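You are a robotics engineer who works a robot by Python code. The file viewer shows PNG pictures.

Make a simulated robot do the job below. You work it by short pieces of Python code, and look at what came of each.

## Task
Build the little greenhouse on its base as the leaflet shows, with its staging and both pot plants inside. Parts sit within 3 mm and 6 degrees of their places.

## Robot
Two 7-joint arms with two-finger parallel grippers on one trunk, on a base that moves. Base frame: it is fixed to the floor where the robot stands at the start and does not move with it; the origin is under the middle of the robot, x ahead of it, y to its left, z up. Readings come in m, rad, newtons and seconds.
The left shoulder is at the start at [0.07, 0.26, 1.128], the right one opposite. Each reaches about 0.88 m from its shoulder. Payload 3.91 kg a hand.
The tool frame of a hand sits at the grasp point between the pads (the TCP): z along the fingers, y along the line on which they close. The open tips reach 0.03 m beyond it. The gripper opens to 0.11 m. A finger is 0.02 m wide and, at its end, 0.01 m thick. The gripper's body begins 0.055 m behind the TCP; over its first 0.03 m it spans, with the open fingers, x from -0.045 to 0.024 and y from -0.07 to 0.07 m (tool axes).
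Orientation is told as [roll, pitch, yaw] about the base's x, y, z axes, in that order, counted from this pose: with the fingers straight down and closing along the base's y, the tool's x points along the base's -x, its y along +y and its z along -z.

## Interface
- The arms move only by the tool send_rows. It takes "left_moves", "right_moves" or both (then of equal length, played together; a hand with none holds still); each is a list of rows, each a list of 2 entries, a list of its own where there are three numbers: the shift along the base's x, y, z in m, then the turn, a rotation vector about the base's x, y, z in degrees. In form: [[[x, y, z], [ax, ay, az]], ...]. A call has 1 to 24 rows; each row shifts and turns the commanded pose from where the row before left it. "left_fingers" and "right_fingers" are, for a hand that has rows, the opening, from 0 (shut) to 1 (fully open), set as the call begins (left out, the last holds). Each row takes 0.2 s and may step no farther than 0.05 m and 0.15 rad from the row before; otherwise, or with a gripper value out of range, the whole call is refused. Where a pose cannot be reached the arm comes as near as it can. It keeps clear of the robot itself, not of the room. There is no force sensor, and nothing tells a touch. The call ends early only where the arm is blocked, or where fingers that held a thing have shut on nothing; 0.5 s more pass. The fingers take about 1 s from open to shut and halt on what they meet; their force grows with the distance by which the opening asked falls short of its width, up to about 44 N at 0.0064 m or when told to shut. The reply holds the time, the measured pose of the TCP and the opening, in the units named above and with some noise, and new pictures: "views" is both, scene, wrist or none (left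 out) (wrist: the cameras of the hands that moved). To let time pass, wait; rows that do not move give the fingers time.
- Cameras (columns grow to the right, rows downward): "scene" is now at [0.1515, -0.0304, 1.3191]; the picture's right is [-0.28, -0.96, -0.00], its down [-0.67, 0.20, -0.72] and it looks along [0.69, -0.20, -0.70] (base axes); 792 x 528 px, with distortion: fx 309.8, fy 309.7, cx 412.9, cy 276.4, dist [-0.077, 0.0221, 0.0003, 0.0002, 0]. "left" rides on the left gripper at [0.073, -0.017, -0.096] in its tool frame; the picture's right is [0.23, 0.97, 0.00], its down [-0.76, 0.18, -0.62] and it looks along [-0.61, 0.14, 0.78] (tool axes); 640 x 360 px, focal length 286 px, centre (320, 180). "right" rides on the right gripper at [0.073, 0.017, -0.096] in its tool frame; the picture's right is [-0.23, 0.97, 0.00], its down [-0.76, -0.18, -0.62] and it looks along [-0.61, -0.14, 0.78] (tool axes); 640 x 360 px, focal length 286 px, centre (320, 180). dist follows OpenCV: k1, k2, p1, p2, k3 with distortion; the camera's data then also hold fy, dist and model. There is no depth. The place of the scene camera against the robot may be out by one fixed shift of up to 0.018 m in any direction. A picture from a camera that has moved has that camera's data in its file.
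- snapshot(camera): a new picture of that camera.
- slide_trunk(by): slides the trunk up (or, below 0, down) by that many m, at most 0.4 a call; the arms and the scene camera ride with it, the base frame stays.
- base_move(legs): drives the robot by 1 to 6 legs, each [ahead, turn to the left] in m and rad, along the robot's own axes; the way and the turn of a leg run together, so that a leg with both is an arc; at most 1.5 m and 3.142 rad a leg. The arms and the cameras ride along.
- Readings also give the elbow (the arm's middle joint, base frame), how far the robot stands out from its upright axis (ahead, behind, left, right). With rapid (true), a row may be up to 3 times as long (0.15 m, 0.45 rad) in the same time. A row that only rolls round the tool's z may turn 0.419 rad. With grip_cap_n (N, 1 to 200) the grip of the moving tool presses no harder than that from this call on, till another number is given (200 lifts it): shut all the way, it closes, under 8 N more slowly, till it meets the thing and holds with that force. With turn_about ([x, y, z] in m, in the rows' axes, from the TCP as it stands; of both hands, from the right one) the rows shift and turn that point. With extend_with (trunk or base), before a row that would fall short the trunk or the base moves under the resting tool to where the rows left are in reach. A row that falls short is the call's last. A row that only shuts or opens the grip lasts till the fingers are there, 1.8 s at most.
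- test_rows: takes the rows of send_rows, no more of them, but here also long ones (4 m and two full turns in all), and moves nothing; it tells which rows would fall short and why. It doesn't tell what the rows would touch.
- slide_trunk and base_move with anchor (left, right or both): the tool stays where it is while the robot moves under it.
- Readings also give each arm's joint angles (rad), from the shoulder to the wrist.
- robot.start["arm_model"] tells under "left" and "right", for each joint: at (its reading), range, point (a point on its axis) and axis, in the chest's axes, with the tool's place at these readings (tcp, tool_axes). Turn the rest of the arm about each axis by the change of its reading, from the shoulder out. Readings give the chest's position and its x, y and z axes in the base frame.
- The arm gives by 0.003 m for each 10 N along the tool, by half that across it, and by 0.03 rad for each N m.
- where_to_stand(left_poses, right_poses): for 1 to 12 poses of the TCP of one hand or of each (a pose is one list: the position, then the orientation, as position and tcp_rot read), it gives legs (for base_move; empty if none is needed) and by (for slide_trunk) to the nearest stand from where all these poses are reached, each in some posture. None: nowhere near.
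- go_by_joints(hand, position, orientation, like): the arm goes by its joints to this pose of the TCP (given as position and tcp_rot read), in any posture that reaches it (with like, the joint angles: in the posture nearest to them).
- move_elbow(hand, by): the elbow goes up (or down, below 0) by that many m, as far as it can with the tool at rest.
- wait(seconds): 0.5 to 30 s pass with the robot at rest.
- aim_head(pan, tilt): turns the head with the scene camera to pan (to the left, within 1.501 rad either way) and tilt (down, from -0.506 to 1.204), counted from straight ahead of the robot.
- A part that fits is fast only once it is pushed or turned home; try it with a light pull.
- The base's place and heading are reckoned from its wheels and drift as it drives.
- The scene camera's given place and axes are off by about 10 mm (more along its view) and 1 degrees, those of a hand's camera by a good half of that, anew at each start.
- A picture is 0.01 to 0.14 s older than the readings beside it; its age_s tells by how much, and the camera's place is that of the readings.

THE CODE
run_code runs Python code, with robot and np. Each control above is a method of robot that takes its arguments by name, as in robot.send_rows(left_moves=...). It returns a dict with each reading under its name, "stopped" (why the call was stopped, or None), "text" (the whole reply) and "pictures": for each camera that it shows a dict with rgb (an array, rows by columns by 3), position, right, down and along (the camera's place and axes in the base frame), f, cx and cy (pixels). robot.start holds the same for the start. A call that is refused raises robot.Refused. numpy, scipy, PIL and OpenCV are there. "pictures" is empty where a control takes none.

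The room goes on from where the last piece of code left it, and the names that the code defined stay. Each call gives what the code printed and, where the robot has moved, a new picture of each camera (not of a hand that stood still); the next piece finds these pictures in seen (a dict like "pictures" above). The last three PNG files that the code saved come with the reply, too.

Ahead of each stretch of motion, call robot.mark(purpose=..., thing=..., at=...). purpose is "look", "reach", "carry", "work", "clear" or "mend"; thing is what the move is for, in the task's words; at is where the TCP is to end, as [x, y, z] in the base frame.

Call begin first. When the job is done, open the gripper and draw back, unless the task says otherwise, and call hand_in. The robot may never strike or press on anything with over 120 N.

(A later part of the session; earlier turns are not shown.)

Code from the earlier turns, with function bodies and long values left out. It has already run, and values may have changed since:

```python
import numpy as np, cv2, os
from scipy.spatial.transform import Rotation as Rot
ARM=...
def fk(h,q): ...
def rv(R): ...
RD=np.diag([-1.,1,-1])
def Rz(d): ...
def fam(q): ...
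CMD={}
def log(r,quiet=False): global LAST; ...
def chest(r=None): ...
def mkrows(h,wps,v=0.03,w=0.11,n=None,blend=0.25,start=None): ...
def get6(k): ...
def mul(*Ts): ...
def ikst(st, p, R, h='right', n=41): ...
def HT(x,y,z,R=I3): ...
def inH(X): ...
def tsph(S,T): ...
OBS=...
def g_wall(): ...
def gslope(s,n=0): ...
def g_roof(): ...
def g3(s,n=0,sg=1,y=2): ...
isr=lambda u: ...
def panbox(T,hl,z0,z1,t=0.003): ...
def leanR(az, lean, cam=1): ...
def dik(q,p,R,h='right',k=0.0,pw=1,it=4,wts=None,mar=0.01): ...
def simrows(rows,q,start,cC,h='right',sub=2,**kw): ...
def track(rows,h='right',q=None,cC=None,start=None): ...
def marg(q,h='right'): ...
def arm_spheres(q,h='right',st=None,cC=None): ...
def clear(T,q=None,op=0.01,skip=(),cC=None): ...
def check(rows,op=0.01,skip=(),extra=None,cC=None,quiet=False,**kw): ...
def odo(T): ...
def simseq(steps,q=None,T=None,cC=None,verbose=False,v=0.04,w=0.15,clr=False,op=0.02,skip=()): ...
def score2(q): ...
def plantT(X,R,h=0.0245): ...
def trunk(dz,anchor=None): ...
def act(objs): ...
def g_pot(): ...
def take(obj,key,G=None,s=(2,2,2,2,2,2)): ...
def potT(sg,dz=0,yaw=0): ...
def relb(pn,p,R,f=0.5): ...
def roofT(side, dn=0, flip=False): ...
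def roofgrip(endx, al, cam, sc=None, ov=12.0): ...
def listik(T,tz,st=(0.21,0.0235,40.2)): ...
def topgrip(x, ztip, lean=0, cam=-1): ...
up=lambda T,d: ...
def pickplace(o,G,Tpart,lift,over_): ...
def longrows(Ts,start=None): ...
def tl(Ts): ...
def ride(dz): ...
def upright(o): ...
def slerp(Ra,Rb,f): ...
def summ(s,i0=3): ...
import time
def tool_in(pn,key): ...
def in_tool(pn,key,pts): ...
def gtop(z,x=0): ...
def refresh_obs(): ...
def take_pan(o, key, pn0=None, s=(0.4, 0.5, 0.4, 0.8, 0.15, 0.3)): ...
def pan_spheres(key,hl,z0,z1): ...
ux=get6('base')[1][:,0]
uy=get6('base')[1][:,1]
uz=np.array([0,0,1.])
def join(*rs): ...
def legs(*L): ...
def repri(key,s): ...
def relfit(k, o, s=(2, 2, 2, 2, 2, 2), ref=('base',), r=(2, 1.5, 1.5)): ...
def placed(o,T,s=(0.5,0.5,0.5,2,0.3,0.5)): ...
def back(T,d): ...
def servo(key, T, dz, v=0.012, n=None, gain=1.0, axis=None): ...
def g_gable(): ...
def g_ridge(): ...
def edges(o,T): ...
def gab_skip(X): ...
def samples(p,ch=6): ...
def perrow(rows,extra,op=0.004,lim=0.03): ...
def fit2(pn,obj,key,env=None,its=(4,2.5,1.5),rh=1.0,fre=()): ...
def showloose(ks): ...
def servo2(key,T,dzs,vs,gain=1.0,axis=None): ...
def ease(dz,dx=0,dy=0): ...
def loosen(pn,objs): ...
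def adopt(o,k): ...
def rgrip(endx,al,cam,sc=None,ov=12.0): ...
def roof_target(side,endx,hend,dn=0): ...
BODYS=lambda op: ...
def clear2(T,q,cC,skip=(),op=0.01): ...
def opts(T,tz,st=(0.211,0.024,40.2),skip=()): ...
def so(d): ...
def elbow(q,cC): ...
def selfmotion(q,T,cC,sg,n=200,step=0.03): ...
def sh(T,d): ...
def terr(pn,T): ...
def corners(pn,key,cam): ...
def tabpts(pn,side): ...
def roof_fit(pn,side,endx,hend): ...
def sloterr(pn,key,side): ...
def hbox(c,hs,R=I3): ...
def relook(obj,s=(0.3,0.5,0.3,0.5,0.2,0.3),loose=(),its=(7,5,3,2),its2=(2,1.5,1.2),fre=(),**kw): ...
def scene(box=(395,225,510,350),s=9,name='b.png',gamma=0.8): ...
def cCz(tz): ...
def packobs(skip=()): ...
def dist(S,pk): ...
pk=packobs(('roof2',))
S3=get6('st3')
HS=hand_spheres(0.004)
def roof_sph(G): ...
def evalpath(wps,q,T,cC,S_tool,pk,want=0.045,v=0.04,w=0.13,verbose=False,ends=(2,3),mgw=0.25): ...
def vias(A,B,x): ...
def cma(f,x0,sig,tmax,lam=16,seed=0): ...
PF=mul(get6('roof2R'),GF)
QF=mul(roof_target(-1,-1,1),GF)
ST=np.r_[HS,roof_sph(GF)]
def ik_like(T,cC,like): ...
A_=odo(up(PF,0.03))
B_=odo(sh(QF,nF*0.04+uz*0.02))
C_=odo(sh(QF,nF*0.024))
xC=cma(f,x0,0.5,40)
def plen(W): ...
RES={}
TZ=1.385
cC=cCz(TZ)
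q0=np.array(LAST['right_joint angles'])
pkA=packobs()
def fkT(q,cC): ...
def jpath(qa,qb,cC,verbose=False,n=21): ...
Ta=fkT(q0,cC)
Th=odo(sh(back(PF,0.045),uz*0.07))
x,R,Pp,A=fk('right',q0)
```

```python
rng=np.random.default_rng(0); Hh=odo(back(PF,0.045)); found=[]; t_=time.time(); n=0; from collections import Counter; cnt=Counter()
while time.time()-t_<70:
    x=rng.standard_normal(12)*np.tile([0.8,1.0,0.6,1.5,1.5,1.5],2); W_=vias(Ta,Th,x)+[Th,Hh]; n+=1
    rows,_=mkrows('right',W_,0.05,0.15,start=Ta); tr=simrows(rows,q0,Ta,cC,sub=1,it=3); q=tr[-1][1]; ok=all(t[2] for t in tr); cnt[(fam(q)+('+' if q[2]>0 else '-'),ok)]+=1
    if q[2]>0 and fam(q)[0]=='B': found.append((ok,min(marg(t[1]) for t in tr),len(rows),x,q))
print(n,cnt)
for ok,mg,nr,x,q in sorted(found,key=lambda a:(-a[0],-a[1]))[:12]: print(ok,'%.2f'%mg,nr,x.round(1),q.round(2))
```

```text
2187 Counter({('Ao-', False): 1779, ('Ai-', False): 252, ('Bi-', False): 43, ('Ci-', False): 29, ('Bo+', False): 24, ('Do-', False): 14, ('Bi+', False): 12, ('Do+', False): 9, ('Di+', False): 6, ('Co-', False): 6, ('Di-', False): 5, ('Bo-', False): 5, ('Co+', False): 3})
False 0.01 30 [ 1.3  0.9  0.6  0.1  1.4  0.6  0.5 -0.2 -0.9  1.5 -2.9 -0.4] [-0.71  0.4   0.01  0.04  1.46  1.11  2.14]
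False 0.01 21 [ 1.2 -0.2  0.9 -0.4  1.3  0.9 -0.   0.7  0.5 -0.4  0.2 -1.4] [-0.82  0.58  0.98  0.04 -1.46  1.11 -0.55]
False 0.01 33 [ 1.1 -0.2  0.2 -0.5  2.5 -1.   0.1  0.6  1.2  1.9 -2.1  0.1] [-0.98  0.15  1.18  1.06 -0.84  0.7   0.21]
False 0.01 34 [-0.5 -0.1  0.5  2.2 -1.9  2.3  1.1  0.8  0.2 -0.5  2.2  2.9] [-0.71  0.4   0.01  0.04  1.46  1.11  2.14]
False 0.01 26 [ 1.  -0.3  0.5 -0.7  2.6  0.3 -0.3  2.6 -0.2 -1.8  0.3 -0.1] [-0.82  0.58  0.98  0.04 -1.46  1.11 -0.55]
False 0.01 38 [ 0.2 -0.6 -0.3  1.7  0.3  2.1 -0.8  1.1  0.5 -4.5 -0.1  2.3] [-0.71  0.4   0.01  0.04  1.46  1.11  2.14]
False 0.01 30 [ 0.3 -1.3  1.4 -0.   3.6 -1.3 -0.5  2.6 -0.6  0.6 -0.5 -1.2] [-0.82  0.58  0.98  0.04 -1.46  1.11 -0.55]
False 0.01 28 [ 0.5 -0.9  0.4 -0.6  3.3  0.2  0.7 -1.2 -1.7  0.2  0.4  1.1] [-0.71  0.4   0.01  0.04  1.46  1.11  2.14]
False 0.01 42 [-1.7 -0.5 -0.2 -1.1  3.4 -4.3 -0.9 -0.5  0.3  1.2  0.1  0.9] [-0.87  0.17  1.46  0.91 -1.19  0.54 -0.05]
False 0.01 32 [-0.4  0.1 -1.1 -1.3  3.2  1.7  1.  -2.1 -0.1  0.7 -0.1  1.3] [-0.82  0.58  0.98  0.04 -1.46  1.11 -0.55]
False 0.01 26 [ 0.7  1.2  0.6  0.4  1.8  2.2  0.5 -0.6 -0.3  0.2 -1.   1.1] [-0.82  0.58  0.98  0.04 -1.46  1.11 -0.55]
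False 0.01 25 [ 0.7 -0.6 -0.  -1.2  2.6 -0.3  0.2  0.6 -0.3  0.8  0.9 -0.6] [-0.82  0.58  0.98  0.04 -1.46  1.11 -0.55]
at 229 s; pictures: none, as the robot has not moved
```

```python
cC0=chest(); Tc=CMD['right']; Rh=get6('st3')[1].T@get6('base')[1]; DZ=TZ-cC0[0][2]
TGT=[]
for dz,dx in [(0.10,-0.035),(0.14,-0.01)]:
    Tm=odo(sh(PF,uz*dz+ux*dx)); TGT.append((Tm,ik_like(Tm,cC,np.array([-0.95,0.08,1.55,1.3,-1.1,0.45,0.3]))))
def Mof(x): return (odo(HT(-200+x[0]*60,-90+x[1]*50,220+x[2]*40))[0],Rot.from_rotvec(Rh@x[3:6]*0.4).as_matrix()@slerp(Tc[1],TGT[0][0][1],0.4))
def trans(x,mode,ti,verbose=False):
    M=Mof(x)
    if mode=='first': c,q=evalpath([M],q0,up(Tc,DZ),cC,HS,pkA,ends=(3,0),verbose=verbose,want=0.06)
    else:
        c,q=evalpath([M],q0,Tc,cC0,HS,pkA,ends=(3,0),verbose=verbose,want=0.06); s=simseq([('anchor',DZ)],q,M,cC0); c+=(0 if s['ok'] else 5)+2*max(0,0.25-s['mg'])+0.1*s['L']+2*max(0,0.6-s['q'][3]); q=s['q']
    j=jpath(q,TGT[ti][1],cC,verbose,n=11)
    if verbose: print(q.round(2),j)
    return c+3*j['len']+3*j['dev']+20*max(0,j['sink']-0.01)+40*max(0,0.08-j['cl'][0])
TR={}
for mode in('first','anchor'):
    x=cma(lambda x:trans(x,mode,1),np.array([0,0,0,0,1.5,0.]),0.8,30); TR[mode]=x; print(mode,x.round(2)); trans(x,mode,1,True)
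```

```text
gens 48 best 4.01
first [0.44 7.08 7.58 0.47 1.56 4.13]
0 [ -13. -113.  306.] [ 2.    1.92 -2.08  0.8  -0.8   0.87  2.56] True m0.44 tool 103 gab1peg arm 211 gift
1 [-24. -89. 320.] [ 1.88  1.92 -1.99  0.87 -0.86  0.93  2.5 ] True m0.50 tool 112 gab1peg arm 220 gift
2 [-35. -64. 334.] [ 1.77  1.92 -1.91  0.94 -0.91  0.98  2.44] True m0.56 tool 127 gab1peg arm 228 gift
3 [-45. -40. 348.] [ 1.65  1.92 -1.82  1.01 -0.96  1.04  2.38] True m0.51 tool 143 wall arm 232 wall
4 [-56. -15. 363.] [ 1.52  1.91 -1.73  1.08 -1.    1.09  2.31] True m0.47 tool 148 wall arm 226 wall
5 [-66.   9. 377.] [ 1.39  1.91 -1.62  1.14 -1.04  1.14  2.24] True m0.42 tool 152 wall arm 219 wall
6 [-77.  33. 391.] [ 1.25  1.9  -1.5   1.21 -1.09  1.18  2.17] True m0.38 tool 157 wall arm 212 wall
7 [-87.  58. 405.] [ 1.09  1.9  -1.37  1.28 -1.13  1.23  2.11] True m0.34 tool 163 wall arm 204 wall
8 [-98.  82. 419.] [ 0.93  1.91 -1.23  1.35 -1.16  1.26  2.04] True m0.30 tool 169 wall arm 195 wall
9 [-108.  106.  433.] [ 0.77  1.92 -1.08  1.42 -1.19  1.3   1.98] True m0.28 tool 176 wall arm 186 wall
10 [-119.  131.  447.] [ 0.61  1.94 -0.93  1.49 -1.2   1.33  1.93] True m0.26 tool 180 wall arm 178 wall
11 [-129.  155.  462.] [ 0.46  1.96 -0.79  1.57 -1.21  1.36  1.89] True m0.26 tool 180 wall arm 170 wall
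12 [-140.  180.  476.] [ 0.33  2.   -0.66  1.64 -1.2   1.38  1.86] True m0.27 tool 177 wall arm 163 wall
13 [-151.  204.  490.] [ 0.21  2.04 -0.53  1.71 -1.18  1.41  1.84] True m0.28 tool 175 wall arm 157 wall
14 [-161.  228.  504.] [ 0.1   2.08 -0.41  1.78 -1.16  1.44  1.83] True m0.31 tool 173 wall arm 152 wall
15 [-172.  253.  518.] [ 0.01  2.14 -0.29  1.84 -1.13  1.46  1.82] True m0.33 tool 173 wall arm 149 wall
16 [-176.  262.  524.] [-0.02  2.16 -0.25  1.86 -1.12  1.47  1.82] True m0.34 tool 173 wall arm 148 wall
   [-176.  262.  524.] [-0.63  0.55 -0.55] elbow [-278.   72.  770.] 148 wall
   [-154.  289.  481.] [-0.62  0.62 -0.49] elbow [-251.   49.  700.] 129 wall
   [-136.  310.  446.] [-0.56  0.72 -0.42] elbow [-244.   30.  625.] 121 wall
   [-118.  320.  416.] [-0.45  0.83 -0.32] elbow [-257.   16.  551.] 124 wall
   [-100.  311.  388.] [-0.27  0.94 -0.22] elbow [-290.    7.  481.] 119 leaf
   [-87. 280. 356.] [-0.04  0.99 -0.14] elbow [-341.    5.  421.] 100 leaf
   [-88. 225. 319.] [ 0.24  0.97 -0.09] elbow [-406.   10.  375.] 85 leaf
   [-112.  150.  276.] [ 0.52  0.85 -0.11] elbow [-482.   25.  345.] 107 gab2t-1
   [-171.   63.  233.] [ 0.75  0.63 -0.19] elbow [-563.   50.  333.] 120 gab2t-1
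   [-271.  -25.  200.] [ 0.89  0.34 -0.32] elbow [-642.   86.  338.] 73 roof2
   [-412.  -97.  190.] [ 0.88 -0.   -0.47] elbow [-714.  133.  360.] 96 roof2
[-0.02  2.16 -0.25  1.86 -1.12  1.47  1.82] {'dev': np.float64(0.197), 'sink': np.float64(0.0), 'cl': (np.float64(0.074), 'roof2'), 'len': np.float64(0.78)}
gens 52 best 6.18
anchor [0.84 2.27 6.93 1.02 1.01 1.65]
0 [ -15. -117.  186.] [ 1.97  1.93 -2.03  0.8  -0.82  0.86  2.56] True m0.44 tool 12 roof1 arm 149 gift
1 [ -30. -102.  219.] [ 1.79  1.94 -1.84  0.89 -0.92  0.89  2.51] True m0.49 tool 23 gab1peg arm 172 gift
2 [-44. -87. 252.] [ 1.62  1.96 -1.67  0.96 -0.99  0.94  2.47] True m0.47 tool 50 gab1peg arm 194 gift
3 [-59. -73. 285.] [ 1.45  1.98 -1.51  1.01 -1.06  1.01  2.42] True m0.41 tool 86 gab1peg arm 215 gift
4 [-73. -58. 319.] [ 1.28  2.01 -1.37  1.06 -1.11  1.09  2.38] True m0.36 tool 124 gab1peg arm 238 gift
5 [-88. -43. 352.] [ 1.11  2.04 -1.25  1.11 -1.14  1.19  2.33] True m0.33 tool 163 gab1peg arm 263 gift
6 [-103.  -28.  385.] [ 0.94  2.09 -1.15  1.15 -1.14  1.3   2.29] True m0.32 tool 192 wall arm 266 wall
7 [-117.  -13.  418.] [ 0.79  2.15 -1.09  1.19 -1.12  1.43  2.25] True m0.35 tool 203 wall arm 268 wall
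8 [-132.    1.  451.] [ 0.64  2.22 -1.05  1.23 -1.07  1.56  2.22] True m0.34 tool 213 wall arm 269 wall
9 [-146.   16.  485.] [ 0.52  2.3  -1.03  1.26 -1.    1.69  2.19] True m0.26 tool 224 wall arm 270 wall
10 [-152.   22.  498.] [ 0.48  2.34 -1.03  1.28 -0.96  1.74  2.19] True m0.23 tool 229 wall arm 270 wall
   [-152.   22.  498.] [ 0.15  0.82 -0.56] elbow [-415.  -18.  705.] 229 wall
   [-83. 105. 464.] [-0.01  0.83 -0.55] elbow [-336.   -8.  674.] 164 wall
   [-44. 189. 420.] [-0.13  0.86 -0.49] elbow [-279.    6.  620.] 106 wall
   [-30. 260. 378.] [-0.17  0.91 -0.39] elbow [-249.   21.  550.] 81 wall
   [-28. 306. 341.] [-0.14  0.96 -0.25] elbow [-251.   33.  474.] 77 wall
   [-32. 318. 306.] [-0.02  0.99 -0.12] elbow [-284.   43.  401.] 64 leaf
   [-43. 291. 267.] [ 0.19  0.98 -0.03] elbow [-345.   51.  343.] 65 leaf
   [-72. 224. 223.] [ 0.46  0.89 -0.03] elbow [-427.   60.  305.] 64 ridge
   [-137.  125.  182.] [ 0.71  0.69 -0.12] elbow [-524.   74.  295.] 74 pink
   [-251.   10.  162.] [ 0.88  0.39 -0.29] elbow [-623.   97.  314.] 71 roof2
   [-412.  -97.  190.] [ 0.88 -0.   -0.47] elbow [-714.  133.  360.] 96 roof2
[ 0.81  2.17 -1.21  1.39 -1.06  1.42  2.1 ] {'dev': np.float64(0.373), 'sink': np.float64(0.028), 'cl': (np.float64(0.064), 'leaf'), 'len': np.float64(1.01)}
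at 229 s; pictures: none, as the robot has not moved
```

```python
def trans2(x,mode,verbose=False):
    M=Mof(x)
    if mode=='first': c,q=evalpath([M],q0,up(Tc,DZ),cC,HS,pkA,ends=(3,0),verbose=verbose,want=0.05); cc=cC; ln=DZ+plen([up(Tc,DZ),M])
    elif mode=='anchor':
        c,q=evalpath([M],q0,Tc,cC0,HS,pkA,ends=(3,0),verbose=verbose,want=0.05); s=simseq([('anchor',DZ)],q,M,cC0); c+=(0 if s['ok'] else 5)+2*max(0,0.25-s['mg'])+0.1*s['L']+2*max(0,0.6-s['q'][3]); q=s['q']; cc=cC; ln=plen([Tc,M])
    else:
        c,q=evalpath([M],q0,Tc,cC0,HS,pkA,ends=(3,0),verbose=verbose,want=0.05); cc=cC0; ln=plen([Tc,M])
    Q=selfmotion(q,M,cc,-1,n=70,step=0.08); Z=np.array([elbow(a,cc)[2] for a in Q]); k=int(Z.argmin())
    good=[i for i in range(k+1) if Q[i][2]>0.55+0.3*x[6] and Q[i][1]<1.5]
    if not good: return 30+c+abs(q[0]+0.4)
    i=good[0]; c+=0.08*i*0.1+4*max(0,0.25-min(marg(a) for a in Q[:i+1]))+40*max(0,0.05-min(dist(arm_spheres(a,cC=cc),pkA)[0] for a in Q[:i+1:4]))+100*max(0,0.006-(Z[0]-Z[1]) if i else 0)
    q=Q[i]
    if verbose:
        for a in list(Q[:i+1:4])+[q]: print('   sm',a.round(2),inH(elbow(a,cc)).round(0))
    if mode=='late': s=simseq([('anchor',DZ)],q,M,cC0); c+=(0 if s['ok'] else 5)+2*max(0,0.25-s['mg'])+2*max(0,0.6-s['q'][3]); q=s['q']
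    c2,q=evalpath([Th,Hh],q,M,cC,HS,pkA,ends=(0,4),verbose=verbose,want=0.04)
    return c+c2+3*(ln+plen([M,Th]))+abs(q[4]+1.0)
for mode in('first','anchor','late'):
    x=cma(lambda x:trans2(x,mode),np.array([0,0.3,0,0,2.0,0.,0]),0.9,35); TR[mode]=x; print(mode,x.round(2)); trans2(x,mode,True)
```

```text
gens 43 best 30.80
first [-4.44  1.01  3.44  0.82  3.12  2.82  2.89]
0 [ -23. -120.  302.] [ 1.97  1.91 -2.1   0.76 -0.81  0.91  2.56] True m0.44 tool 102 gab1peg arm 216 gift
1 [ -56. -114.  306.] [ 1.8   1.91 -2.05  0.77 -0.86  1.05  2.49] True m0.51 tool 109 gab1peg arm 236 gift
2 [ -89. -109.  310.] [ 1.61  1.9  -2.02  0.78 -0.89  1.19  2.41] True m0.55 tool 127 gab1peg arm 253 gift
3 [-123. -103.  315.] [ 1.43  1.9  -2.    0.81 -0.9   1.32  2.34] True m0.57 tool 151 gab1peg arm 269 gift
4 [-156.  -97.  319.] [ 1.24  1.9  -1.98  0.86 -0.88  1.44  2.26] True m0.57 tool 178 gab1peg arm 284 gift
5 [-189.  -91.  323.] [ 1.06  1.91 -1.97  0.92 -0.84  1.52  2.19] True m0.48 tool 202 gab1t-1 arm 297 gift
6 [-223.  -85.  327.] [ 0.88  1.92 -1.95  1.   -0.78  1.58  2.13] True m0.43 tool 227 roof2 arm 307 wall
7 [-256.  -79.  331.] [ 0.71  1.93 -1.93  1.08 -0.71  1.61  2.06] True m0.39 tool 232 roof2 arm 315 wall
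8 [-289.  -73.  336.] [ 0.54  1.94 -1.91  1.17 -0.64  1.62  1.99] True m0.39 tool 237 roof2 arm 324 wall
9 [-323.  -67.  340.] [ 0.36  1.95 -1.89  1.26 -0.56  1.6   1.93] True m0.41 tool 242 roof2 arm 333 wall
10 [-356.  -61.  344.] [ 0.19  1.96 -1.86  1.35 -0.49  1.55  1.86] True m0.46 tool 248 roof2 arm 342 wall
11 [-389.  -55.  348.] [ 0.01  1.97 -1.81  1.45 -0.43  1.48  1.78] True m0.53 tool 252 roof2 arm 348 roof2
12 [-423.  -49.  353.] [-0.17  1.97 -1.76  1.54 -0.39  1.38  1.7 ] True m0.59 tool 253 roof2 arm 344 roof2
13 [-456.  -43.  357.] [-0.32  1.98 -1.71  1.64 -0.38  1.26  1.61] True m0.59 tool 254 roof2 arm 328 wall
14 [-469.  -41.  358.] [-0.37  1.98 -1.69  1.68 -0.38  1.21  1.57] True m0.59 tool 255 roof2 arm 322 wall
gens 38 best 30.89
anchor [-5.96  0.25  1.36  0.51  2.64  3.66 -1.83]
0 [ -24. -122.  175.] [ 1.97  1.92 -2.1   0.76 -0.8   0.92  2.55] True m0.45 tool 17 ridge arm 150 gift
1 [ -61. -119.  182.] [ 1.78  1.91 -2.05  0.76 -0.85  1.08  2.46] True m0.52 tool 31 gab1t-1 arm 175 gift
2 [ -99. -116.  189.] [ 1.59  1.91 -2.02  0.77 -0.85  1.25  2.37] True m0.54 tool 50 gab1t-1 arm 197 gift
3 [-136. -113.  196.] [ 1.4   1.92 -2.02  0.8  -0.83  1.4   2.29] True m0.55 tool 77 gab1t-1 arm 218 gift
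4 [-173. -110.  203.] [ 1.22  1.93 -2.02  0.84 -0.78  1.53  2.21] True m0.48 tool 111 gab1t-1 arm 238 gift
5 [-210. -107.  210.] [ 1.06  1.95 -2.03  0.9  -0.71  1.62  2.13] True m0.39 tool 110 roof2 arm 251 roof2
6 [-248. -104.  217.] [ 0.9   1.96 -2.05  0.97 -0.62  1.68  2.05] True m0.33 tool 116 roof2 arm 259 roof2
7 [-285. -101.  224.] [ 0.75  1.98 -2.07  1.05 -0.53  1.71  1.97] True m0.30 tool 123 roof2 arm 264 roof2
8 [-322.  -98.  231.] [ 0.6   1.99 -2.08  1.13 -0.43  1.71  1.89] True m0.29 tool 130 roof2 arm 268 roof2
9 [-359.  -95.  238.] [ 0.44  2.   -2.1   1.21 -0.33  1.68  1.8 ] True m0.32 tool 137 roof2 arm 270 roof2
10 [-396.  -92.  245.] [ 0.28  2.   -2.11  1.3  -0.22  1.63  1.71] True m0.38 tool 146 roof2 arm 270 roof2
11 [-434.  -89.  252.] [ 0.1   2.   -2.11  1.39 -0.12  1.54  1.61] True m0.46 tool 163 roof2 arm 270 roof2
12 [-471.  -86.  259.] [-0.08  1.99 -2.1   1.49 -0.04  1.42  1.51] True m0.47 tool 170 roof2 arm 268 roof2
13 [-508.  -83.  266.] [-0.27  1.97 -2.07  1.58  0.02  1.28  1.39] True m0.49 tool 179 roof2 arm 267 roof2
14 [-545.  -80.  273.] [-0.43  1.95 -2.04  1.68  0.03  1.12  1.26] True m0.52 tool 192 roof2 arm 266 roof2
15 [-560.  -79.  275.] [-0.47  1.95 -2.03  1.72  0.03  1.05  1.21] True m0.53 tool 198 roof2 arm 267 roof2
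gens 44 best 30.78
late [-3.79  0.64  1.12  0.51  2.7   3.11  2.22]
0 [ -21. -121.  175.] [ 1.97  1.91 -2.1   0.76 -0.8   0.91  2.56] True m0.45 tool 15 roof1 arm 148 gift
1 [ -52. -116.  182.] [ 1.79  1.89 -2.05  0.75 -0.85  1.06  2.48] True m0.51 tool 26 ridge arm 167 gift
2 [ -82. -112.  189.] [ 1.6   1.88 -2.02  0.75 -0.87  1.22  2.4 ] True m0.55 tool 39 gab1t-1 arm 185 gift
3 [-113. -107.  195.] [ 1.4   1.88 -1.98  0.78 -0.86  1.35  2.32] True m0.58 tool 59 gab1t-1 arm 200 gift
4 [-143. -103.  202.] [ 1.2   1.88 -1.95  0.82 -0.83  1.47  2.25] True m0.54 tool 84 gab1t-1 arm 214 gift
5 [-174.  -98.  209.] [ 1.01  1.9  -1.91  0.88 -0.78  1.55  2.18] True m0.45 tool 114 gab1t-1 arm 227 gift
6 [-204.  -93.  216.] [ 0.83  1.92 -1.89  0.95 -0.71  1.61  2.12] True m0.39 tool 116 roof2 arm 239 gift
7 [-235.  -89.  222.] [ 0.66  1.94 -1.86  1.03 -0.63  1.64  2.05] True m0.36 tool 122 roof2 arm 251 gift
8 [-265.  -84.  229.] [ 0.5   1.97 -1.84  1.12 -0.54  1.65  1.99] True m0.35 tool 129 roof2 arm 262 gift
9 [-296.  -80.  236.] [ 0.33  1.99 -1.83  1.21 -0.45  1.64  1.92] True m0.37 tool 137 roof2 arm 267 roof2
10 [-326.  -75.  243.] [ 0.17  2.02 -1.81  1.31 -0.37  1.6   1.85] True m0.41 tool 144 roof2 arm 267 roof2
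11 [-357.  -70.  249.] [-0.    2.04 -1.79  1.4  -0.29  1.53  1.76] True m0.47 tool 152 roof2 arm 267 roof2
12 [-387.  -66.  256.] [-0.18  2.06 -1.77  1.5  -0.22  1.45  1.67] True m0.50 tool 160 roof2 arm 266 roof2
13 [-418.  -61.  263.] [-0.34  2.08 -1.74  1.6  -0.17  1.34  1.57] True m0.48 tool 168 roof2 arm 265 roof2
14 [-430.  -59.  266.] [-0.4   2.09 -1.73  1.65 -0.16  1.29  1.52] True m0.48 tool 169 roof2 arm 264 roof2
at 229 s; pictures: none, as the robot has not moved
```

```python
def setTZ(tz):
    global TZ,cC,DZ; TZ=tz; cC=cCz(tz); DZ=tz-cC0[0][2]
setTZ(1.40)
def Mof(x):
    # position in house, tool: vertical turned by yaw, then leaned forward / sideways
    R=Rh@Rot.from_rotvec(np.array([x[3],-x[4],0])*0.35).as_matrix()@Rz(x[5]*40)@RD
    return (odo(HT(-240+x[0]*70,0+x[1]*80,170+x[2]*40))[0],R)
print((Rh.T@Tc[1]).round(2),(Rh.T@Th[1]).round(2))
res=[]; t_=time.time(); rng=np.random.default_rng(1); n=0
while time.time()-t_<80:
    x=rng.standard_normal(7)*[1,1,0.8,1,1,1.5,0.5]+[0,0,0,0,1,0.5,0]; mode=('first','anchor')[n%2]; n+=1; c=trans2(x,mode)
    if c<30: res.append((c,mode,x))
print(n,len(res))
for c,mode,x in sorted(res,key=lambda a:a[0])[:14]: print('%.1f'%c,mode,x.round(1))
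```

```text
[[-0.35  0.57  0.74]
 [ 0.91 -0.    0.42]
 [ 0.24  0.82 -0.52]] [[-0.47  0.    0.88]
 [ 0.    1.   -0.  ]
 [-0.88  0.   -0.47]]
1706 1
24.6 first [ 1.3 -1.  -1.1 -1.3 -0.3  1.6 -0.4]
at 229 s; pictures: none, as the robot has not moved
```

```python
import inspect, time
print({k:(inH(v[0]).round(0),(v[2]*1e3).round(0)) for k,v in OBS.items()})
print(robot.start['arm_model']['right'])
scene((0,0,792,528),1.5,'a.png'); scene()
```

```text
{'table': (array([-147.,   46.,  -68.]), array([310., 800.,  50.])), 'leaf': (array([-196.,  514.,  117.]), array([210., 151.,   4.])), 'gift': (array([ -27., -412.,  114.]), array([209., 150.,   4.])), 'wall': (array([235.,  41., 182.]), array([ 100., 2000., 2000.])), 'base': (array([ 0., -7., -8.]), array([75., 98.,  9.])), 'stag': (array([20., -0., 21.]), array([18., 53., 21.])), 'pink': (array([-192.,   53.,    9.]), array([13., 13., 28.])), 'yellow': (array([-141., -113.,    9.]), array([13., 13., 28.])), 'roof2': (array([-297.,  -96.,   27.]), array([83.,  3., 43.])), 'red': (array([20., 24., 51.]), array([12., 12., 28.])), 'purple': (array([ 21., -22.,  51.]), array([12., 12., 28.])), 'wall1': (array([48.,  1., 63.]), array([78.,  3., 62.])), 'wall2': (array([-48.,   1.,  63.]), array([78.,  3., 62.])), 'gab2': (array([-0., 66., 60.]), array([61.,  2., 60.])), 'gab1': (array([ -0., -66.,  60.]), array([61.,  2., 60.])), 'rack': (array([-297., -127.,   -9.]), array([ 57., 110.,   8.])), 'ridge': (array([  0.,   0., 157.]), array([80.,  3., 15.])), 'gab1s+1': (array([ 28., -66., 122.]), array([28.,  2., 18.])), 'gab1a+1': (array([  8., -66., 153.]), array([12.,  2.,  4.])), 'gab1t+1': (array([ 42., -66., 138.]), array([8., 2., 4.])), 'gab1s-1': (array([-28., -66., 122.]), array([28.,  2., 18.])), 'gab1a-1': (array([ -8.,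 -66., 153.]), array([12.,  2.,  4.])), 'gab1t-1': (array([-42., -66., 138.]), array([8., 2., 4.])), 'gab1peg': (array([  0., -66., 176.]), array([2., 2., 4.])), 'gab2s+1': (array([ 28.,  66., 122.]), array([28.,  2., 18.])), 'gab2a+1': (array([  8.,  66., 153.]), array([12.,  2.,  4.])), 'gab2t+1': (array([ 42.,  66., 138.]), array([8., 2., 4.])), 'gab2s-1': (array([-28.,  66., 122.]), array([28.,  2., 18.])), 'gab2a-1': (array([ -8.,  66., 153.]), array([12.,  2.,  4.])), 'gab2t-1': (array([-42.,  66., 138.]), array([8., 2., 4.])), 'gab2peg': (array([  0.,  66., 176.]), array([2., 2., 4.])), 'roof1': (array([ 42.,   1., 137.]), array([83.,  3., 43.])), 'easel': (array([-140.,  510.,   50.]), array([ 55., 210.,  70.])), 'flowers': (array([ 60., 420.,  25.]), array([ 65., 175.,  45.])), 'cork': (array([-53., 197.,  -5.]), array([57., 27., 13.]))}
{'at': [-0.3173, 2.37906, 0.34191, 1.89298, -1.19223, 0.67911, 2.30401], 'range': [[-1.15192, 2.96706], [-0.40143, 2.56563], [-2.56563, 2.56563], [0.03491, 2.51327], [-1.46608, 1.46608], [-2.00713, 2.00713], [-3.00197, 3.00197]], 'point': [[0.0698, -0.1875, 0.0001], [0.0698, -0.2599, 0.0001], [0.0954, -0.3383, 0.0782], [0.1851, -0.5137, 0.2579], [0.3976, -0.4275, 0.2107], [0.4302, -0.4637, 0.1504], [0.4302, -0.4637, 0.0954]], 'axis': [[0.0, -1.0, 0.0002], [-0.9502, 0.0001, 0.3118], [0.2255, -0.6906, 0.6872], [-0.1157, 0.6814, 0.7227], [0.5202, -0.5782, 0.6285], [0.7435, 0.6688, -0.0001], [0.0003, -0.0005, -1.0]], 'slides': [False, False, False, False, False, False, False], 'tcp': [0.4302, -0.4638, -0.0396], 'tool_axes': [[-1.0, 0.0008, -0.0003], [0.0008, 1.0, -0.0005], [0.0003, -0.0005, -1.0]]}
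at 229 s; pictures: a.png, b.png
```

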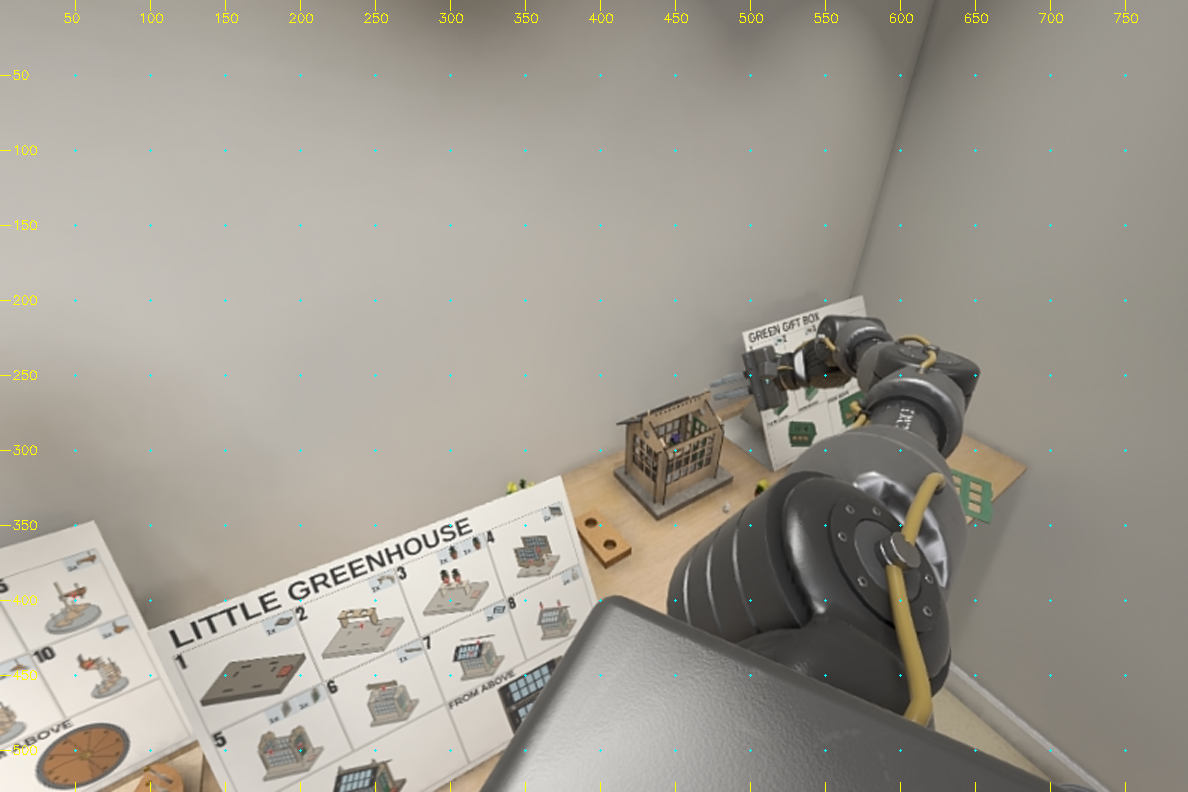

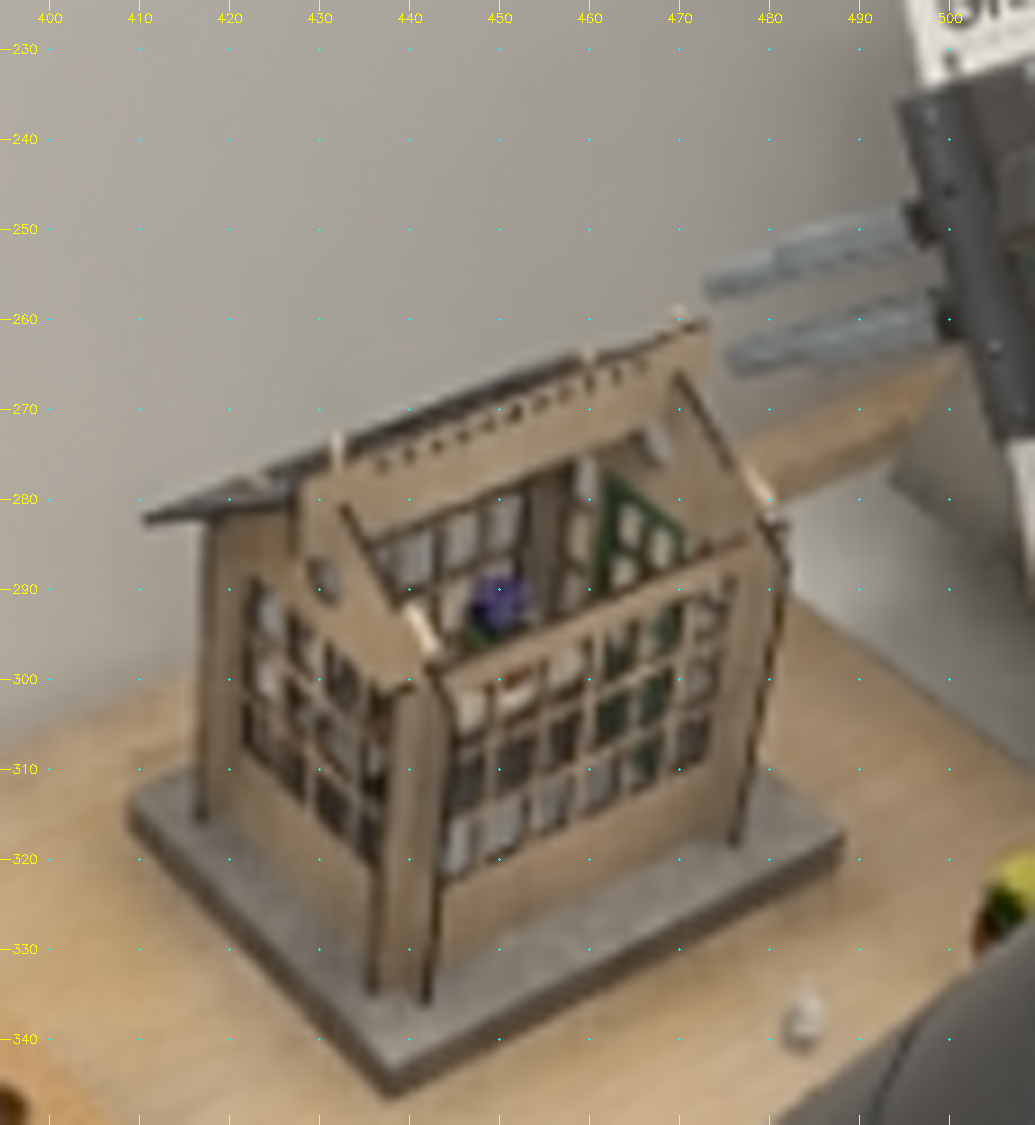

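```python
for nm in ['Th','Hh','Tc','PF','QF']:
    T=globals()[nm]; print(nm,inH(T[0]).round(0),(T[1].T@get6('base')[1]).round(2).tolist())
print(q0,cC0,TZ,DZ,S3)
setTZ(1.39)
qH=ik_like(Hh,cC,[-0.85,0.18,1.4,1.05,-1.05,0.5,0.1]); print(qH.round(2))
for mg,q,e in ikst((*cC[0][:2],40.2,TZ),*Hh,n=41): print(round(mg,2),q.round(2),inH(e).round(0),fam(q))
print(jpath(q0,qH,cC,verbose=True))
```

```text
Th [-441.  -97.  141.] [[-0.47, 0.0, -0.88], [0.0, 1.0, 0.0], [0.88, -0.0, -0.47]]
Hh [-441.  -97.   71.] [[-0.47, 0.0, -0.88], [0.0, 1.0, 0.0], [0.88, -0.0, -0.47]]
Tc [  -9. -123.  172.] [[-0.35, 0.91, 0.24], [0.57, -0.0, 0.82], [0.74, 0.42, -0.52]]
PF [-399.  -95.   49.] [[-0.47, 0.0, -0.88], [0.0, 1.0, 0.0], [0.88, -0.0, -0.47]]
QF [-23. 102. 149.] [[-0.72, 0.47, -0.51], [0.57, 0.0, -0.82], [-0.38, -0.88, -0.27]]
[ 2.049  1.915 -2.128  0.761 -0.78   0.85   2.59 ] (array([0.2122, 0.0235, 1.2571]), array([[ 0.7617, -0.648 ,  0.0003],
       [ 0.648 ,  0.7617, -0.0002],
       [-0.0001,  0.0004,  1.    ]])) 1.4 0.1428999999999998 (array([ 0.001 ,  0.0017, -0.0003]), array([[ 1.    , -0.0011,  0.0007],
       [ 0.0011,  1.    , -0.0003],
       [-0.0007,  0.0003,  1.    ]]))
[-0.91  0.17  1.33  0.95 -1.05  0.63  0.03]
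0.28 [-0.87  0.18  1.43  0.9  -1.16  0.56 -0.05] [-661.  110.  334.] Bo
0.25 [-0.9   0.17  1.36  0.94 -1.09  0.6   0.01] [-667.  110.  339.] Bo
0.23 [-0.85  0.19  1.5   0.86 -1.23  0.51 -0.11] [-655.  110.  329.] Bo
0.23 [-0.92  0.17  1.3   0.97 -1.02  0.64  0.06] [-672.  109.  344.] Bo
0.21 [-0.95  0.16  1.25  1.   -0.94  0.67  0.12] [-677.  109.  349.] Bo
0.19 [-0.97  0.16  1.2   1.03 -0.87  0.69  0.17] [-681.  108.  354.] Bo
0.16 [-0.99  0.16  1.14  1.05 -0.8   0.72  0.23] [-685.  106.  359.] Bo
0.16 [-0.82  0.2   1.57  0.81 -1.3   0.45 -0.17] [-648.  109.  324.] Bo
0.14 [-1.01  0.16  1.09  1.07 -0.72  0.74  0.28] [-688.  105.  363.] Bo
0.12 [-1.03  0.17  1.05  1.09 -0.65  0.75  0.33] [-690.  103.  368.] Bo
0.11 [-1.05  0.17  1.    1.1  -0.58  0.77  0.39] [-692.  101.  373.] Bo
0.09 [-1.06  0.18  0.95  1.12 -0.51  0.78  0.44] [-694.   98.  378.] Bo
0.09 [-1.05  0.59 -0.52  0.76  1.38  0.38  1.81] [-603.   29.  389.] Bi
0.09 [-0.79  0.21  1.66  0.76 -1.38  0.38 -0.24] [-640.  107.  320.] Bo
0.07 [-1.08  0.18  0.91  1.13 -0.44  0.79  0.49] [-695.   96.  382.] Bo
0.07 [-1.08  0.57 -0.41  0.81  1.3   0.45  1.74] [-610.   29.  394.] Bi
0.06 [-1.1   0.19  0.86  1.14 -0.36  0.8   0.54] [-696.   93.  386.] Bo
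0.05 [-1.11  0.55 -0.31  0.86  1.23  0.51  1.68] [-617.   29.  399.] Bi
0.04 [-1.11  0.2   0.82  1.15 -0.29  0.81  0.59] [-696.   91.  390.] Bo
0.03 [-1.12  0.21  0.77  1.15 -0.22  0.81  0.64] [-696.   88.  394.] Bo
0.02 [-1.13  0.53 -0.23  0.9   1.16  0.56  1.62] [-624.   31.  403.] Bi
0.02 [-0.77  0.23  1.77  0.69 -1.45  0.28 -0.31] [-631.  105.  316.] Bo
0.02 [-1.02  0.61 -0.64  0.69  1.45  0.28  1.88] [-596.   29.  382.] Bi
0.02 [2.12 2.54 2.5  0.69 1.45 0.28 1.88] [-596.   29.  382.] Ai
0.02 [-1.14  0.22  0.73  1.16 -0.15  0.81  0.69] [-696.   85.  398.] Bo
0.01 [-1.14  0.51 -0.15  0.94  1.09  0.6   1.56] [-631.   32.  407.] Bi
0.0 [-1.15  0.23  0.68  1.16 -0.07  0.82  0.74] [-695.   81.  401.] Bo
   [  -8. -122.  305.] [ 0.74  0.42 -0.52] elbow [-359.  -27.  510.] 98 gift
   [  32. -105.  357.] [ 0.74  0.44 -0.51] elbow [-335.  -23.  539.] 68 wall
   [ 71. -72. 395.] [ 0.72  0.47 -0.51] elbow [-308.  -13.  560.] 29 wall
   [108. -25. 417.] [ 0.69  0.53 -0.5 ] elbow [-279.    2.  571.] -5 wall
   [139.  31. 425.] [ 0.64  0.59 -0.5 ] elbow [-251.   19.  573.] -33 wall
   [162.  90. 419.] [ 0.58  0.65 -0.48] elbow [-225.   39.  565.] -54 wall
   [175. 149. 401.] [ 0.52  0.72 -0.46] elbow [-204.   58.  548.] -66 wall
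   [179. 203. 375.] [ 0.46  0.78 -0.42] elbow [-189.   77.  523.] -75 wall
   [174. 250. 343.] [ 0.41  0.83 -0.38] elbow [-182.   94.  492.] -79 wall
   [162. 287. 307.] [ 0.37  0.87 -0.32] elbow [-183.  108.  456.] -72 wall
   [143. 312. 268.] [ 0.35  0.9  -0.26] elbow [-192.  118.  418.] -56 wall
   [120. 324. 229.] [ 0.37  0.91 -0.2 ] elbow [-212.  126.  380.] -32 wall
   [ 92. 322. 188.] [ 0.4   0.9  -0.15] elbow [-240.  129.  344.] -1 wall
   [ 58. 306. 148.] [ 0.47  0.88 -0.11] elbow [-278.  130.  312.] 21 ridge
   [ 18. 277. 108.] [ 0.56  0.83 -0.1 ] elbow [-323.  127.  286.] 10 wall2
   [-30. 234.  72.] [ 0.65  0.75 -0.12] elbow [-375.  123.  269.] -6 flowers
   [-90. 179.  41.] [ 0.74  0.65 -0.16] elbow [-432.  117.  261.] -11 table
   [-161.  115.   21.] [ 0.82  0.52 -0.23] elbow [-492.  112.  264.] -29 table
   [-245.   44.   16.] [ 0.88  0.37 -0.31] elbow [-553.  108.  279.] -31 table
   [-339.  -28.   31.] [ 0.9   0.19 -0.4 ] elbow [-613.  107.  305.] -13 roof2
   [-441.  -97.   71.] [ 0.88 -0.   -0.47] elbow [-669.  110.  341.] 28 roof2
{'dev': np.float64(0.47), 'sink': np.float64(0.056), 'cl': (np.float64(-0.079), 'wall'), 'len': np.float64(1.44)}
at 229 s; pictures: none, as the robot has not moved
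```

```python
for tz in (1.2,1.26,1.33,1.39):
    print('tz',tz)
    L=ikst((0.2122,0.0235,40.4,tz),*odo(QF),n=15)
    for mg,q,e in sorted(L,key=lambda t:(fam(t[1]),t[1][2])): print('   ',round(mg,2),q.round(2),inH(e).round(0),fam(q),'%d %s'%(lambda c:(c[0]*1e3,c[1]))(clear2(QF,q,cCz(tz),skip=('roof2',))))
print({k:v for k,v in LAST.items() if 'stand' in k or 'out' in k}); print(LAST.get('text'))
```

```text
tz 1.2
    0.02 [ 1.04  0.11  1.07  1.26  1.45  0.54 -1.42] [-145.  435.  206.] Bi -65 leaf
    0.22 [ 1.12  0.06  1.24  1.33  1.24  0.67 -1.52] [-142.  457.  227.] Bi -64 leaf
    0.42 [ 1.19  0.02  1.4   1.39  1.04  0.75 -1.62] [-140.  473.  248.] Bi -56 leaf
    0.4 [ 1.27 -0.    1.54  1.43  0.83  0.82 -1.73] [-137.  484.  269.] Bi -43 leaf
    0.39 [ 1.33 -0.01  1.68  1.46  0.62  0.86 -1.84] [-133.  490.  290.] Bi -24 leaf
    0.39 [ 1.4  -0.01  1.81  1.48  0.41  0.89 -1.96] [-129.  493.  310.] Bi -5 leaf
    0.4 [ 1.46  0.    1.93  1.49  0.21  0.9  -2.07] [-125.  491.  329.] Bi 13 leaf
    0.43 [ 1.51  0.02  2.06  1.5   0.    0.91 -2.18] [-121.  486.  346.] Bi 30 flowers
    0.39 [ 1.56  0.06  2.18  1.49 -0.21  0.9  -2.29] [-115.  477.  362.] Bo 30 flowers
    0.27 [ 1.61  0.1   2.3   1.48 -0.41  0.89 -2.4 ] [-110.  464.  376.] Bo 30 flowers
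    0.14 [ 1.65  0.15  2.42  1.46 -0.62  0.86 -2.51] [-104.  448.  387.] Bo 30 flowers
    0.01 [ 1.68  0.21  2.55  1.43 -0.83  0.82 -2.63] [-99. 429. 396.] Bo 30 flowers
tz 1.26
    0.02 [ 1.    0.13  1.16  1.1   1.45  0.55 -1.23] [-150.  422.  252.] Bi -47 leaf
    0.22 [ 1.07  0.08  1.34  1.18  1.24  0.69 -1.34] [-146.  442.  270.] Bi -39 leaf
    0.43 [ 1.14  0.05  1.5   1.25  1.04  0.78 -1.47] [-142.  457.  287.] Bi -25 leaf
    0.44 [ 1.2   0.03  1.64  1.3   0.83  0.85 -1.59] [-139.  467.  305.] Bi -9 leaf
    0.43 [ 1.26  0.03  1.76  1.34  0.62  0.89 -1.72] [-135.  474.  322.] Bi 7 leaf
    0.43 [ 1.32  0.03  1.89  1.37  0.41  0.91 -1.84] [-130.  476.  339.] Bi 23 leaf
    0.44 [ 1.37  0.04  2.01  1.38  0.21  0.93 -1.96] [-125.  475.  354.] Bi 30 flowers
    0.44 [ 1.41  0.06  2.13  1.39  0.    0.93 -2.09] [-120.  470.  368.] Bi 30 flowers
    0.32 [ 1.46  0.09  2.24  1.38 -0.21  0.93 -2.21] [-115.  462.  380.] Bo 30 flowers
    0.2 [ 1.49  0.13  2.36  1.37 -0.41  0.91 -2.33] [-109.  451.  390.] Bo 30 flowers
    0.08 [ 1.52  0.18  2.48  1.34 -0.62  0.89 -2.45] [-104.  437.  398.] Bo 30 flowers
tz 1.33
    0.02 [ 0.99  0.21  1.33  0.78  1.45  0.66 -0.95] [-144.  389.  319.] Bi 4 leaf
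    0.22 [ 1.04  0.16  1.5   0.92  1.24  0.79 -1.12] [-143.  410.  327.] Bi 13 leaf
    0.43 [ 1.09  0.13  1.63  1.02  1.04  0.87 -1.27] [-142.  425.  338.] Bi 23 leaf
    0.51 [ 1.13  0.11  1.76  1.09  0.83  0.92 -1.43] [-139.  437.  349.] Bi 30 flowers
    0.5 [ 1.18  0.09  1.87  1.14  0.62  0.96 -1.57] [-136.  444.  360.] Bi 30 flowers
    0.49 [ 1.22  0.09  1.98  1.18  0.41  0.98 -1.71] [-133.  448.  371.] Bi 30 flowers
    0.47 [ 1.25  0.1   2.09  1.2   0.21  1.   -1.85] [-129.  448.  381.] Bi 30 flowers
    0.36 [ 1.29  0.12  2.2   1.2   0.    1.   -1.99] [-125.  446.  390.] Bi 30 flowers
    0.26 [ 1.31  0.14  2.31  1.2  -0.21  1.   -2.12] [-120.  440.  397.] Bo 30 flowers
    0.15 [ 1.33  0.18  2.42  1.18 -0.41  0.98 -2.26] [-116.  431.  402.] Bo 30 flowers
    0.03 [ 1.34  0.21  2.53  1.14 -0.62  0.96 -2.4 ] [-112.  420.  405.] Bo 30 flowers
tz 1.39
    0.43 [ 1.04  0.26  1.83  0.7   1.04  1.05 -1.09] [-138.  373.  384.] Bi 30 flowers
    0.22 [ 1.03  0.35  1.83  0.48  1.24  1.1  -0.86] [-134.  337.  387.] Bi 20 wall
    0.61 [ 1.06  0.21  1.9   0.82  0.83  1.06 -1.27] [-140.  392.  387.] Bi 30 flowers
    0.59 [ 1.09  0.19  1.98  0.89  0.62  1.07 -1.44] [-139.  405.  392.] Bi 30 flowers
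    0.49 [ 1.12  0.17  2.07  0.95  0.41  1.08 -1.6 ] [-138.  412.  397.] Bi 30 flowers
    0.4 [ 1.14  0.17  2.17  0.97  0.21  1.09 -1.76] [-137.  415.  402.] Bi 30 flowers
    0.31 [ 1.16  0.18  2.26  0.98  0.    1.09 -1.91] [-135.  415.  406.] Bi 30 flowers
    0.21 [ 1.17  0.2   2.36  0.97 -0.21  1.09 -2.06] [-133.  412.  408.] Bo 30 flowers
    0.11 [ 1.17  0.22  2.45  0.95 -0.41  1.08 -2.22] [-132.  406.  408.] Bo 30 flowers
    0.01 [ 1.16  0.24  2.55  0.89 -0.62  1.07 -2.38] [-131.  397.  404.] Bo 30 flowers
{"right joints allow a turn about the tool's z of": [0.873, -6.283], 'stands out': [0.666, 0.284, 0.33, 0.936], 'stand': 3}
None
at 229 s; pictures: none, as the robot has not moved
```

```python
setTZ(1.39); pkA=packobs()
lo_,hi_=ARM['right']['rng'].T
def segcost(qa,qb,n=9,want=0.06,verbose=False,endfree=False):
    Ts=[fkT(qa+(qb-qa)*f,cC) for f in np.linspace(0,1,n)]; X=np.array([t[0] for t in Ts]); d=X[-1]-X[0]; u=np.clip((X-X[0])@d/(d@d),0,1); dev=np.linalg.norm(X-X[0]-u[:,None]*d,axis=1).max()
    L=np.linalg.norm(np.diff(X,axis=0),axis=1).sum(); A=sum(np.linalg.norm(rv(Ts[i+1][1]@Ts[i][1].T)) for i in range(n-1)); sink=min(X[0,2],X[-1,2])-X[:,2].min()
    cl=[dist(np.r_[tsph(HS,mul(S3,T)),arm_spheres(qa+(qb-qa)*f,cC=cC)],pkA) for T,f in zip(Ts,np.linspace(0,1,n))]
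    if verbose:
        for T,c,f in zip(Ts,cl,np.linspace(0,1,n)): print('  ',inH(T[0]).round(0),(T[1][:,2]@get6('base')[1]).round(2),'elbow',inH(elbow(qa+(qb-qa)*f,cC)).round(0),'%d %s'%(c[0]*1e3,c[1]))
        print('  L %.2f A %.2f dev %.3f sink %.3f'%(L,A,dev,sink))
    return 3*L+0.4*A+3*dev+20*max(0,sink-0.01)+0.3*np.abs(qb-qa).max()+sum(10*max(0,want-c[0]) for c in cl)
qT=ik_like(Th,cC,[-0.85,0.18,1.4,1.05,-1.05,0.5,0.1]); print(qT.round(2))
def jc(x,verbose=False):
    Q=[q0]+list(np.reshape(x,(-1,7)))+[qT]
    return sum(segcost(a,b,verbose=verbose) for a,b in zip(Q[:-1],Q[1:]))+sum(5*max(0,0.3-marg(q))+3*max(0,0.6-q[3]) for q in Q[1:-1])
from scipy.optimize import minimize
best=None
for x0 in ([0.2,1.6,-0.3,1.0,-0.9,0.6,1.6],[-0.6,1.4,0.2,1.0,-0.9,0.6,1.2]):
    t0=time.time(); r=minimize(jc,x0,method='BFGS',options=dict(maxiter=40,eps=1e-4)); print(r.fun,r.x.round(2),time.time()-t0)
    if best is None or r.fun<best.fun: best=r
jc(best.x,True)
```

```text
[-0.99  0.07  1.45  1.27 -1.05  0.53  0.25]
5.809423045017541 [-0.85  1.58 -0.06  1.03 -1.17  1.7   1.42] 10.691955327987671
5.7888083670655135 [-0.85  1.52  0.32  0.63 -1.17  1.71  1.71] 11.14793348312378
   [  -8. -122.  305.] [ 0.74  0.42 -0.52] elbow [-359.  -27.  510.] 98 gift
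   [ -10. -130.  366.] [ 0.71  0.45 -0.53] elbow [-353.  -30.  555.] 110 wall
   [   1. -110.  411.] [ 0.66  0.52 -0.54] elbow [-333.  -23.  589.] 100 wall
   [ 17. -73. 432.] [ 0.58  0.6  -0.55] elbow [-307.  -11.  608.] 86 wall
   [ 28. -32. 431.] [ 0.48  0.7  -0.53] elbow [-281.    2.  609.] 76 wall
   [ 29.   3. 414.] [ 0.39  0.78 -0.49] elbow [-262.   13.  598.] 70 wall
   [ 18.  25. 391.] [ 0.33  0.84 -0.42] elbow [-253.   18.  579.] 78 wall
   [ -3.  29. 371.] [ 0.32  0.89 -0.34] elbow [-255.   17.  559.] 98 wall
   [-29.  16. 361.] [ 0.35  0.9  -0.26] elbow [-268.    9.  545.] 126 gab1peg
  L 0.33 A 1.10 dev 0.107 sink 0.000
   [-29.  16. 361.] [ 0.35  0.9  -0.26] elbow [-268.    9.  545.] 126 gab1peg
   [-68.   6. 306.] [ 0.42  0.88 -0.22] elbow [-315.  -10.  504.] 92 gab1peg
   [-107.   -2.  262.] [ 0.51  0.84 -0.19] elbow [-368.  -19.  467.] 90 gab1t-1
   [-146.  -11.  225.] [ 0.6   0.78 -0.19] elbow [-426.  -19.  434.] 100 roof2
   [-189.  -23.  196.] [ 0.7   0.68 -0.2 ] elbow [-486.   -9.  407.] 71 roof2
   [-236.  -39.  174.] [ 0.79  0.56 -0.24] elbow [-546.   12.  385.] 58 roof2
   [-292.  -59.  157.] [ 0.87  0.4  -0.3 ] elbow [-605.   42.  371.] 42 roof2
   [-360.  -80.  145.] [ 0.9   0.21 -0.38] elbow [-660.   82.  363.] 52 roof2
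   [-441.  -97.  141.] [ 0.88 -0.   -0.47] elbow [-709.  130.  363.] 60 roof2
  L 0.51 A 1.82 dev 0.071 sink 0.000
at 229 s; pictures: none, as the robot has not moved
```

```python
b1=best.x.copy()
t0=time.time(); x0=np.r_[[0.6,1.75,-1.2,1.0,-0.9,1.2,2.2],[-0.8,1.5,0.1,1.0,-1.1,1.3,1.4]]
r2=minimize(jc,x0,method='BFGS',options=dict(maxiter=45,eps=1e-4)); print(r2.fun,r2.x.round(2),time.time()-t0)
jc(r2.x,True)
```

```text
4.772835377818645 [ 1.69  1.57 -2.07  0.6  -1.14  1.06  2.23 -0.85  1.57  0.49  0.61 -1.17  1.04  2.19] 34.400097131729126
   [  -8. -122.  305.] [ 0.74  0.42 -0.52] elbow [-359.  -27.  510.] 98 gift
   [  -5. -114.  309.] [ 0.7   0.45 -0.55] elbow [-347.  -25.  521.] 105 wall
   [  -3. -105.  313.] [ 0.66  0.47 -0.58] elbow [-334.  -21.  531.] 104 wall
   [ -0. -95. 315.] [ 0.61  0.49 -0.61] elbow [-321.  -17.  539.] 102 wall
   [  2. -84. 316.] [ 0.57  0.52 -0.64] elbow [-308.  -12.  546.] 98 wall
   [  4. -73. 317.] [ 0.52  0.53 -0.67] elbow [-294.   -6.  552.] 91 wall
   [  6. -60. 316.] [ 0.47  0.55 -0.69] elbow [-281.    1.  556.] 84 wall
   [  8. -47. 315.] [ 0.42  0.57 -0.71] elbow [-268.    9.  559.] 77 wall
   [ 10. -33. 313.] [ 0.37  0.58 -0.72] elbow [-254.   17.  561.] 71 wall
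  L 0.09 A 0.52 dev 0.008 sink 0.000
   [ 10. -33. 313.] [ 0.37  0.58 -0.72] elbow [-254.   17.  561.] 71 wall
   [ 10. -33. 313.] [ 0.37  0.58 -0.72] elbow [-254.   17.  561.] 71 wall
   [ 10. -32. 313.] [ 0.37  0.58 -0.72] elbow [-254.   17.  561.] 71 wall
   [ 10. -32. 313.] [ 0.37  0.58 -0.72] elbow [-254.   17.  561.] 71 wall
   [ 10. -31. 313.] [ 0.37  0.58 -0.72] elbow [-254.   17.  561.] 71 wall
   [ 10. -31. 313.] [ 0.37  0.58 -0.72] elbow [-254.   17.  561.] 71 wall
   [ 10. -31. 313.] [ 0.37  0.58 -0.72] elbow [-254.   17.  561.] 71 wall
   [  9. -30. 313.] [ 0.37  0.58 -0.72] elbow [-254.   17.  561.] 72 wall
   [  9. -30. 313.] [ 0.37  0.58 -0.72] elbow [-254.   17.  561.] 72 wall
  L 0.00 A 0.03 dev 0.000 sink 0.000
   [  9. -30. 313.] [ 0.37  0.58 -0.72] elbow [-254.   17.  561.] 72 wall
   [-35. -38. 262.] [ 0.42  0.63 -0.65] elbow [-302.   -6.  518.] 62 ridge
   [-80. -43. 222.] [ 0.5   0.64 -0.58] elbow [-357.  -19.  479.] 60 gab1t-1
   [-126.  -50.  191.] [ 0.59  0.62 -0.52] elbow [-416.  -21.  443.] 62 gab1t-1
   [-176.  -59.  168.] [ 0.68  0.56 -0.47] elbow [-478.  -12.  413.] 68 roof2
   [-231.  -70.  152.] [ 0.77  0.46 -0.44] elbow [-540.    8.  390.] 59 roof2
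   [-293.  -82.  142.] [ 0.84  0.33 -0.43] elbow [-601.   39.  373.] 44 roof2
   [-363.  -92.  138.] [ 0.88  0.17 -0.44] elbow [-659.   80.  364.] 42 roof2
   [-441.  -97.  141.] [ 0.88 -0.   -0.47] elbow [-709.  130.  363.] 60 roof2
  L 0.51 A 1.78 dev 0.070 sink 0.003
at 229 s; pictures: none, as the robot has not moved
```

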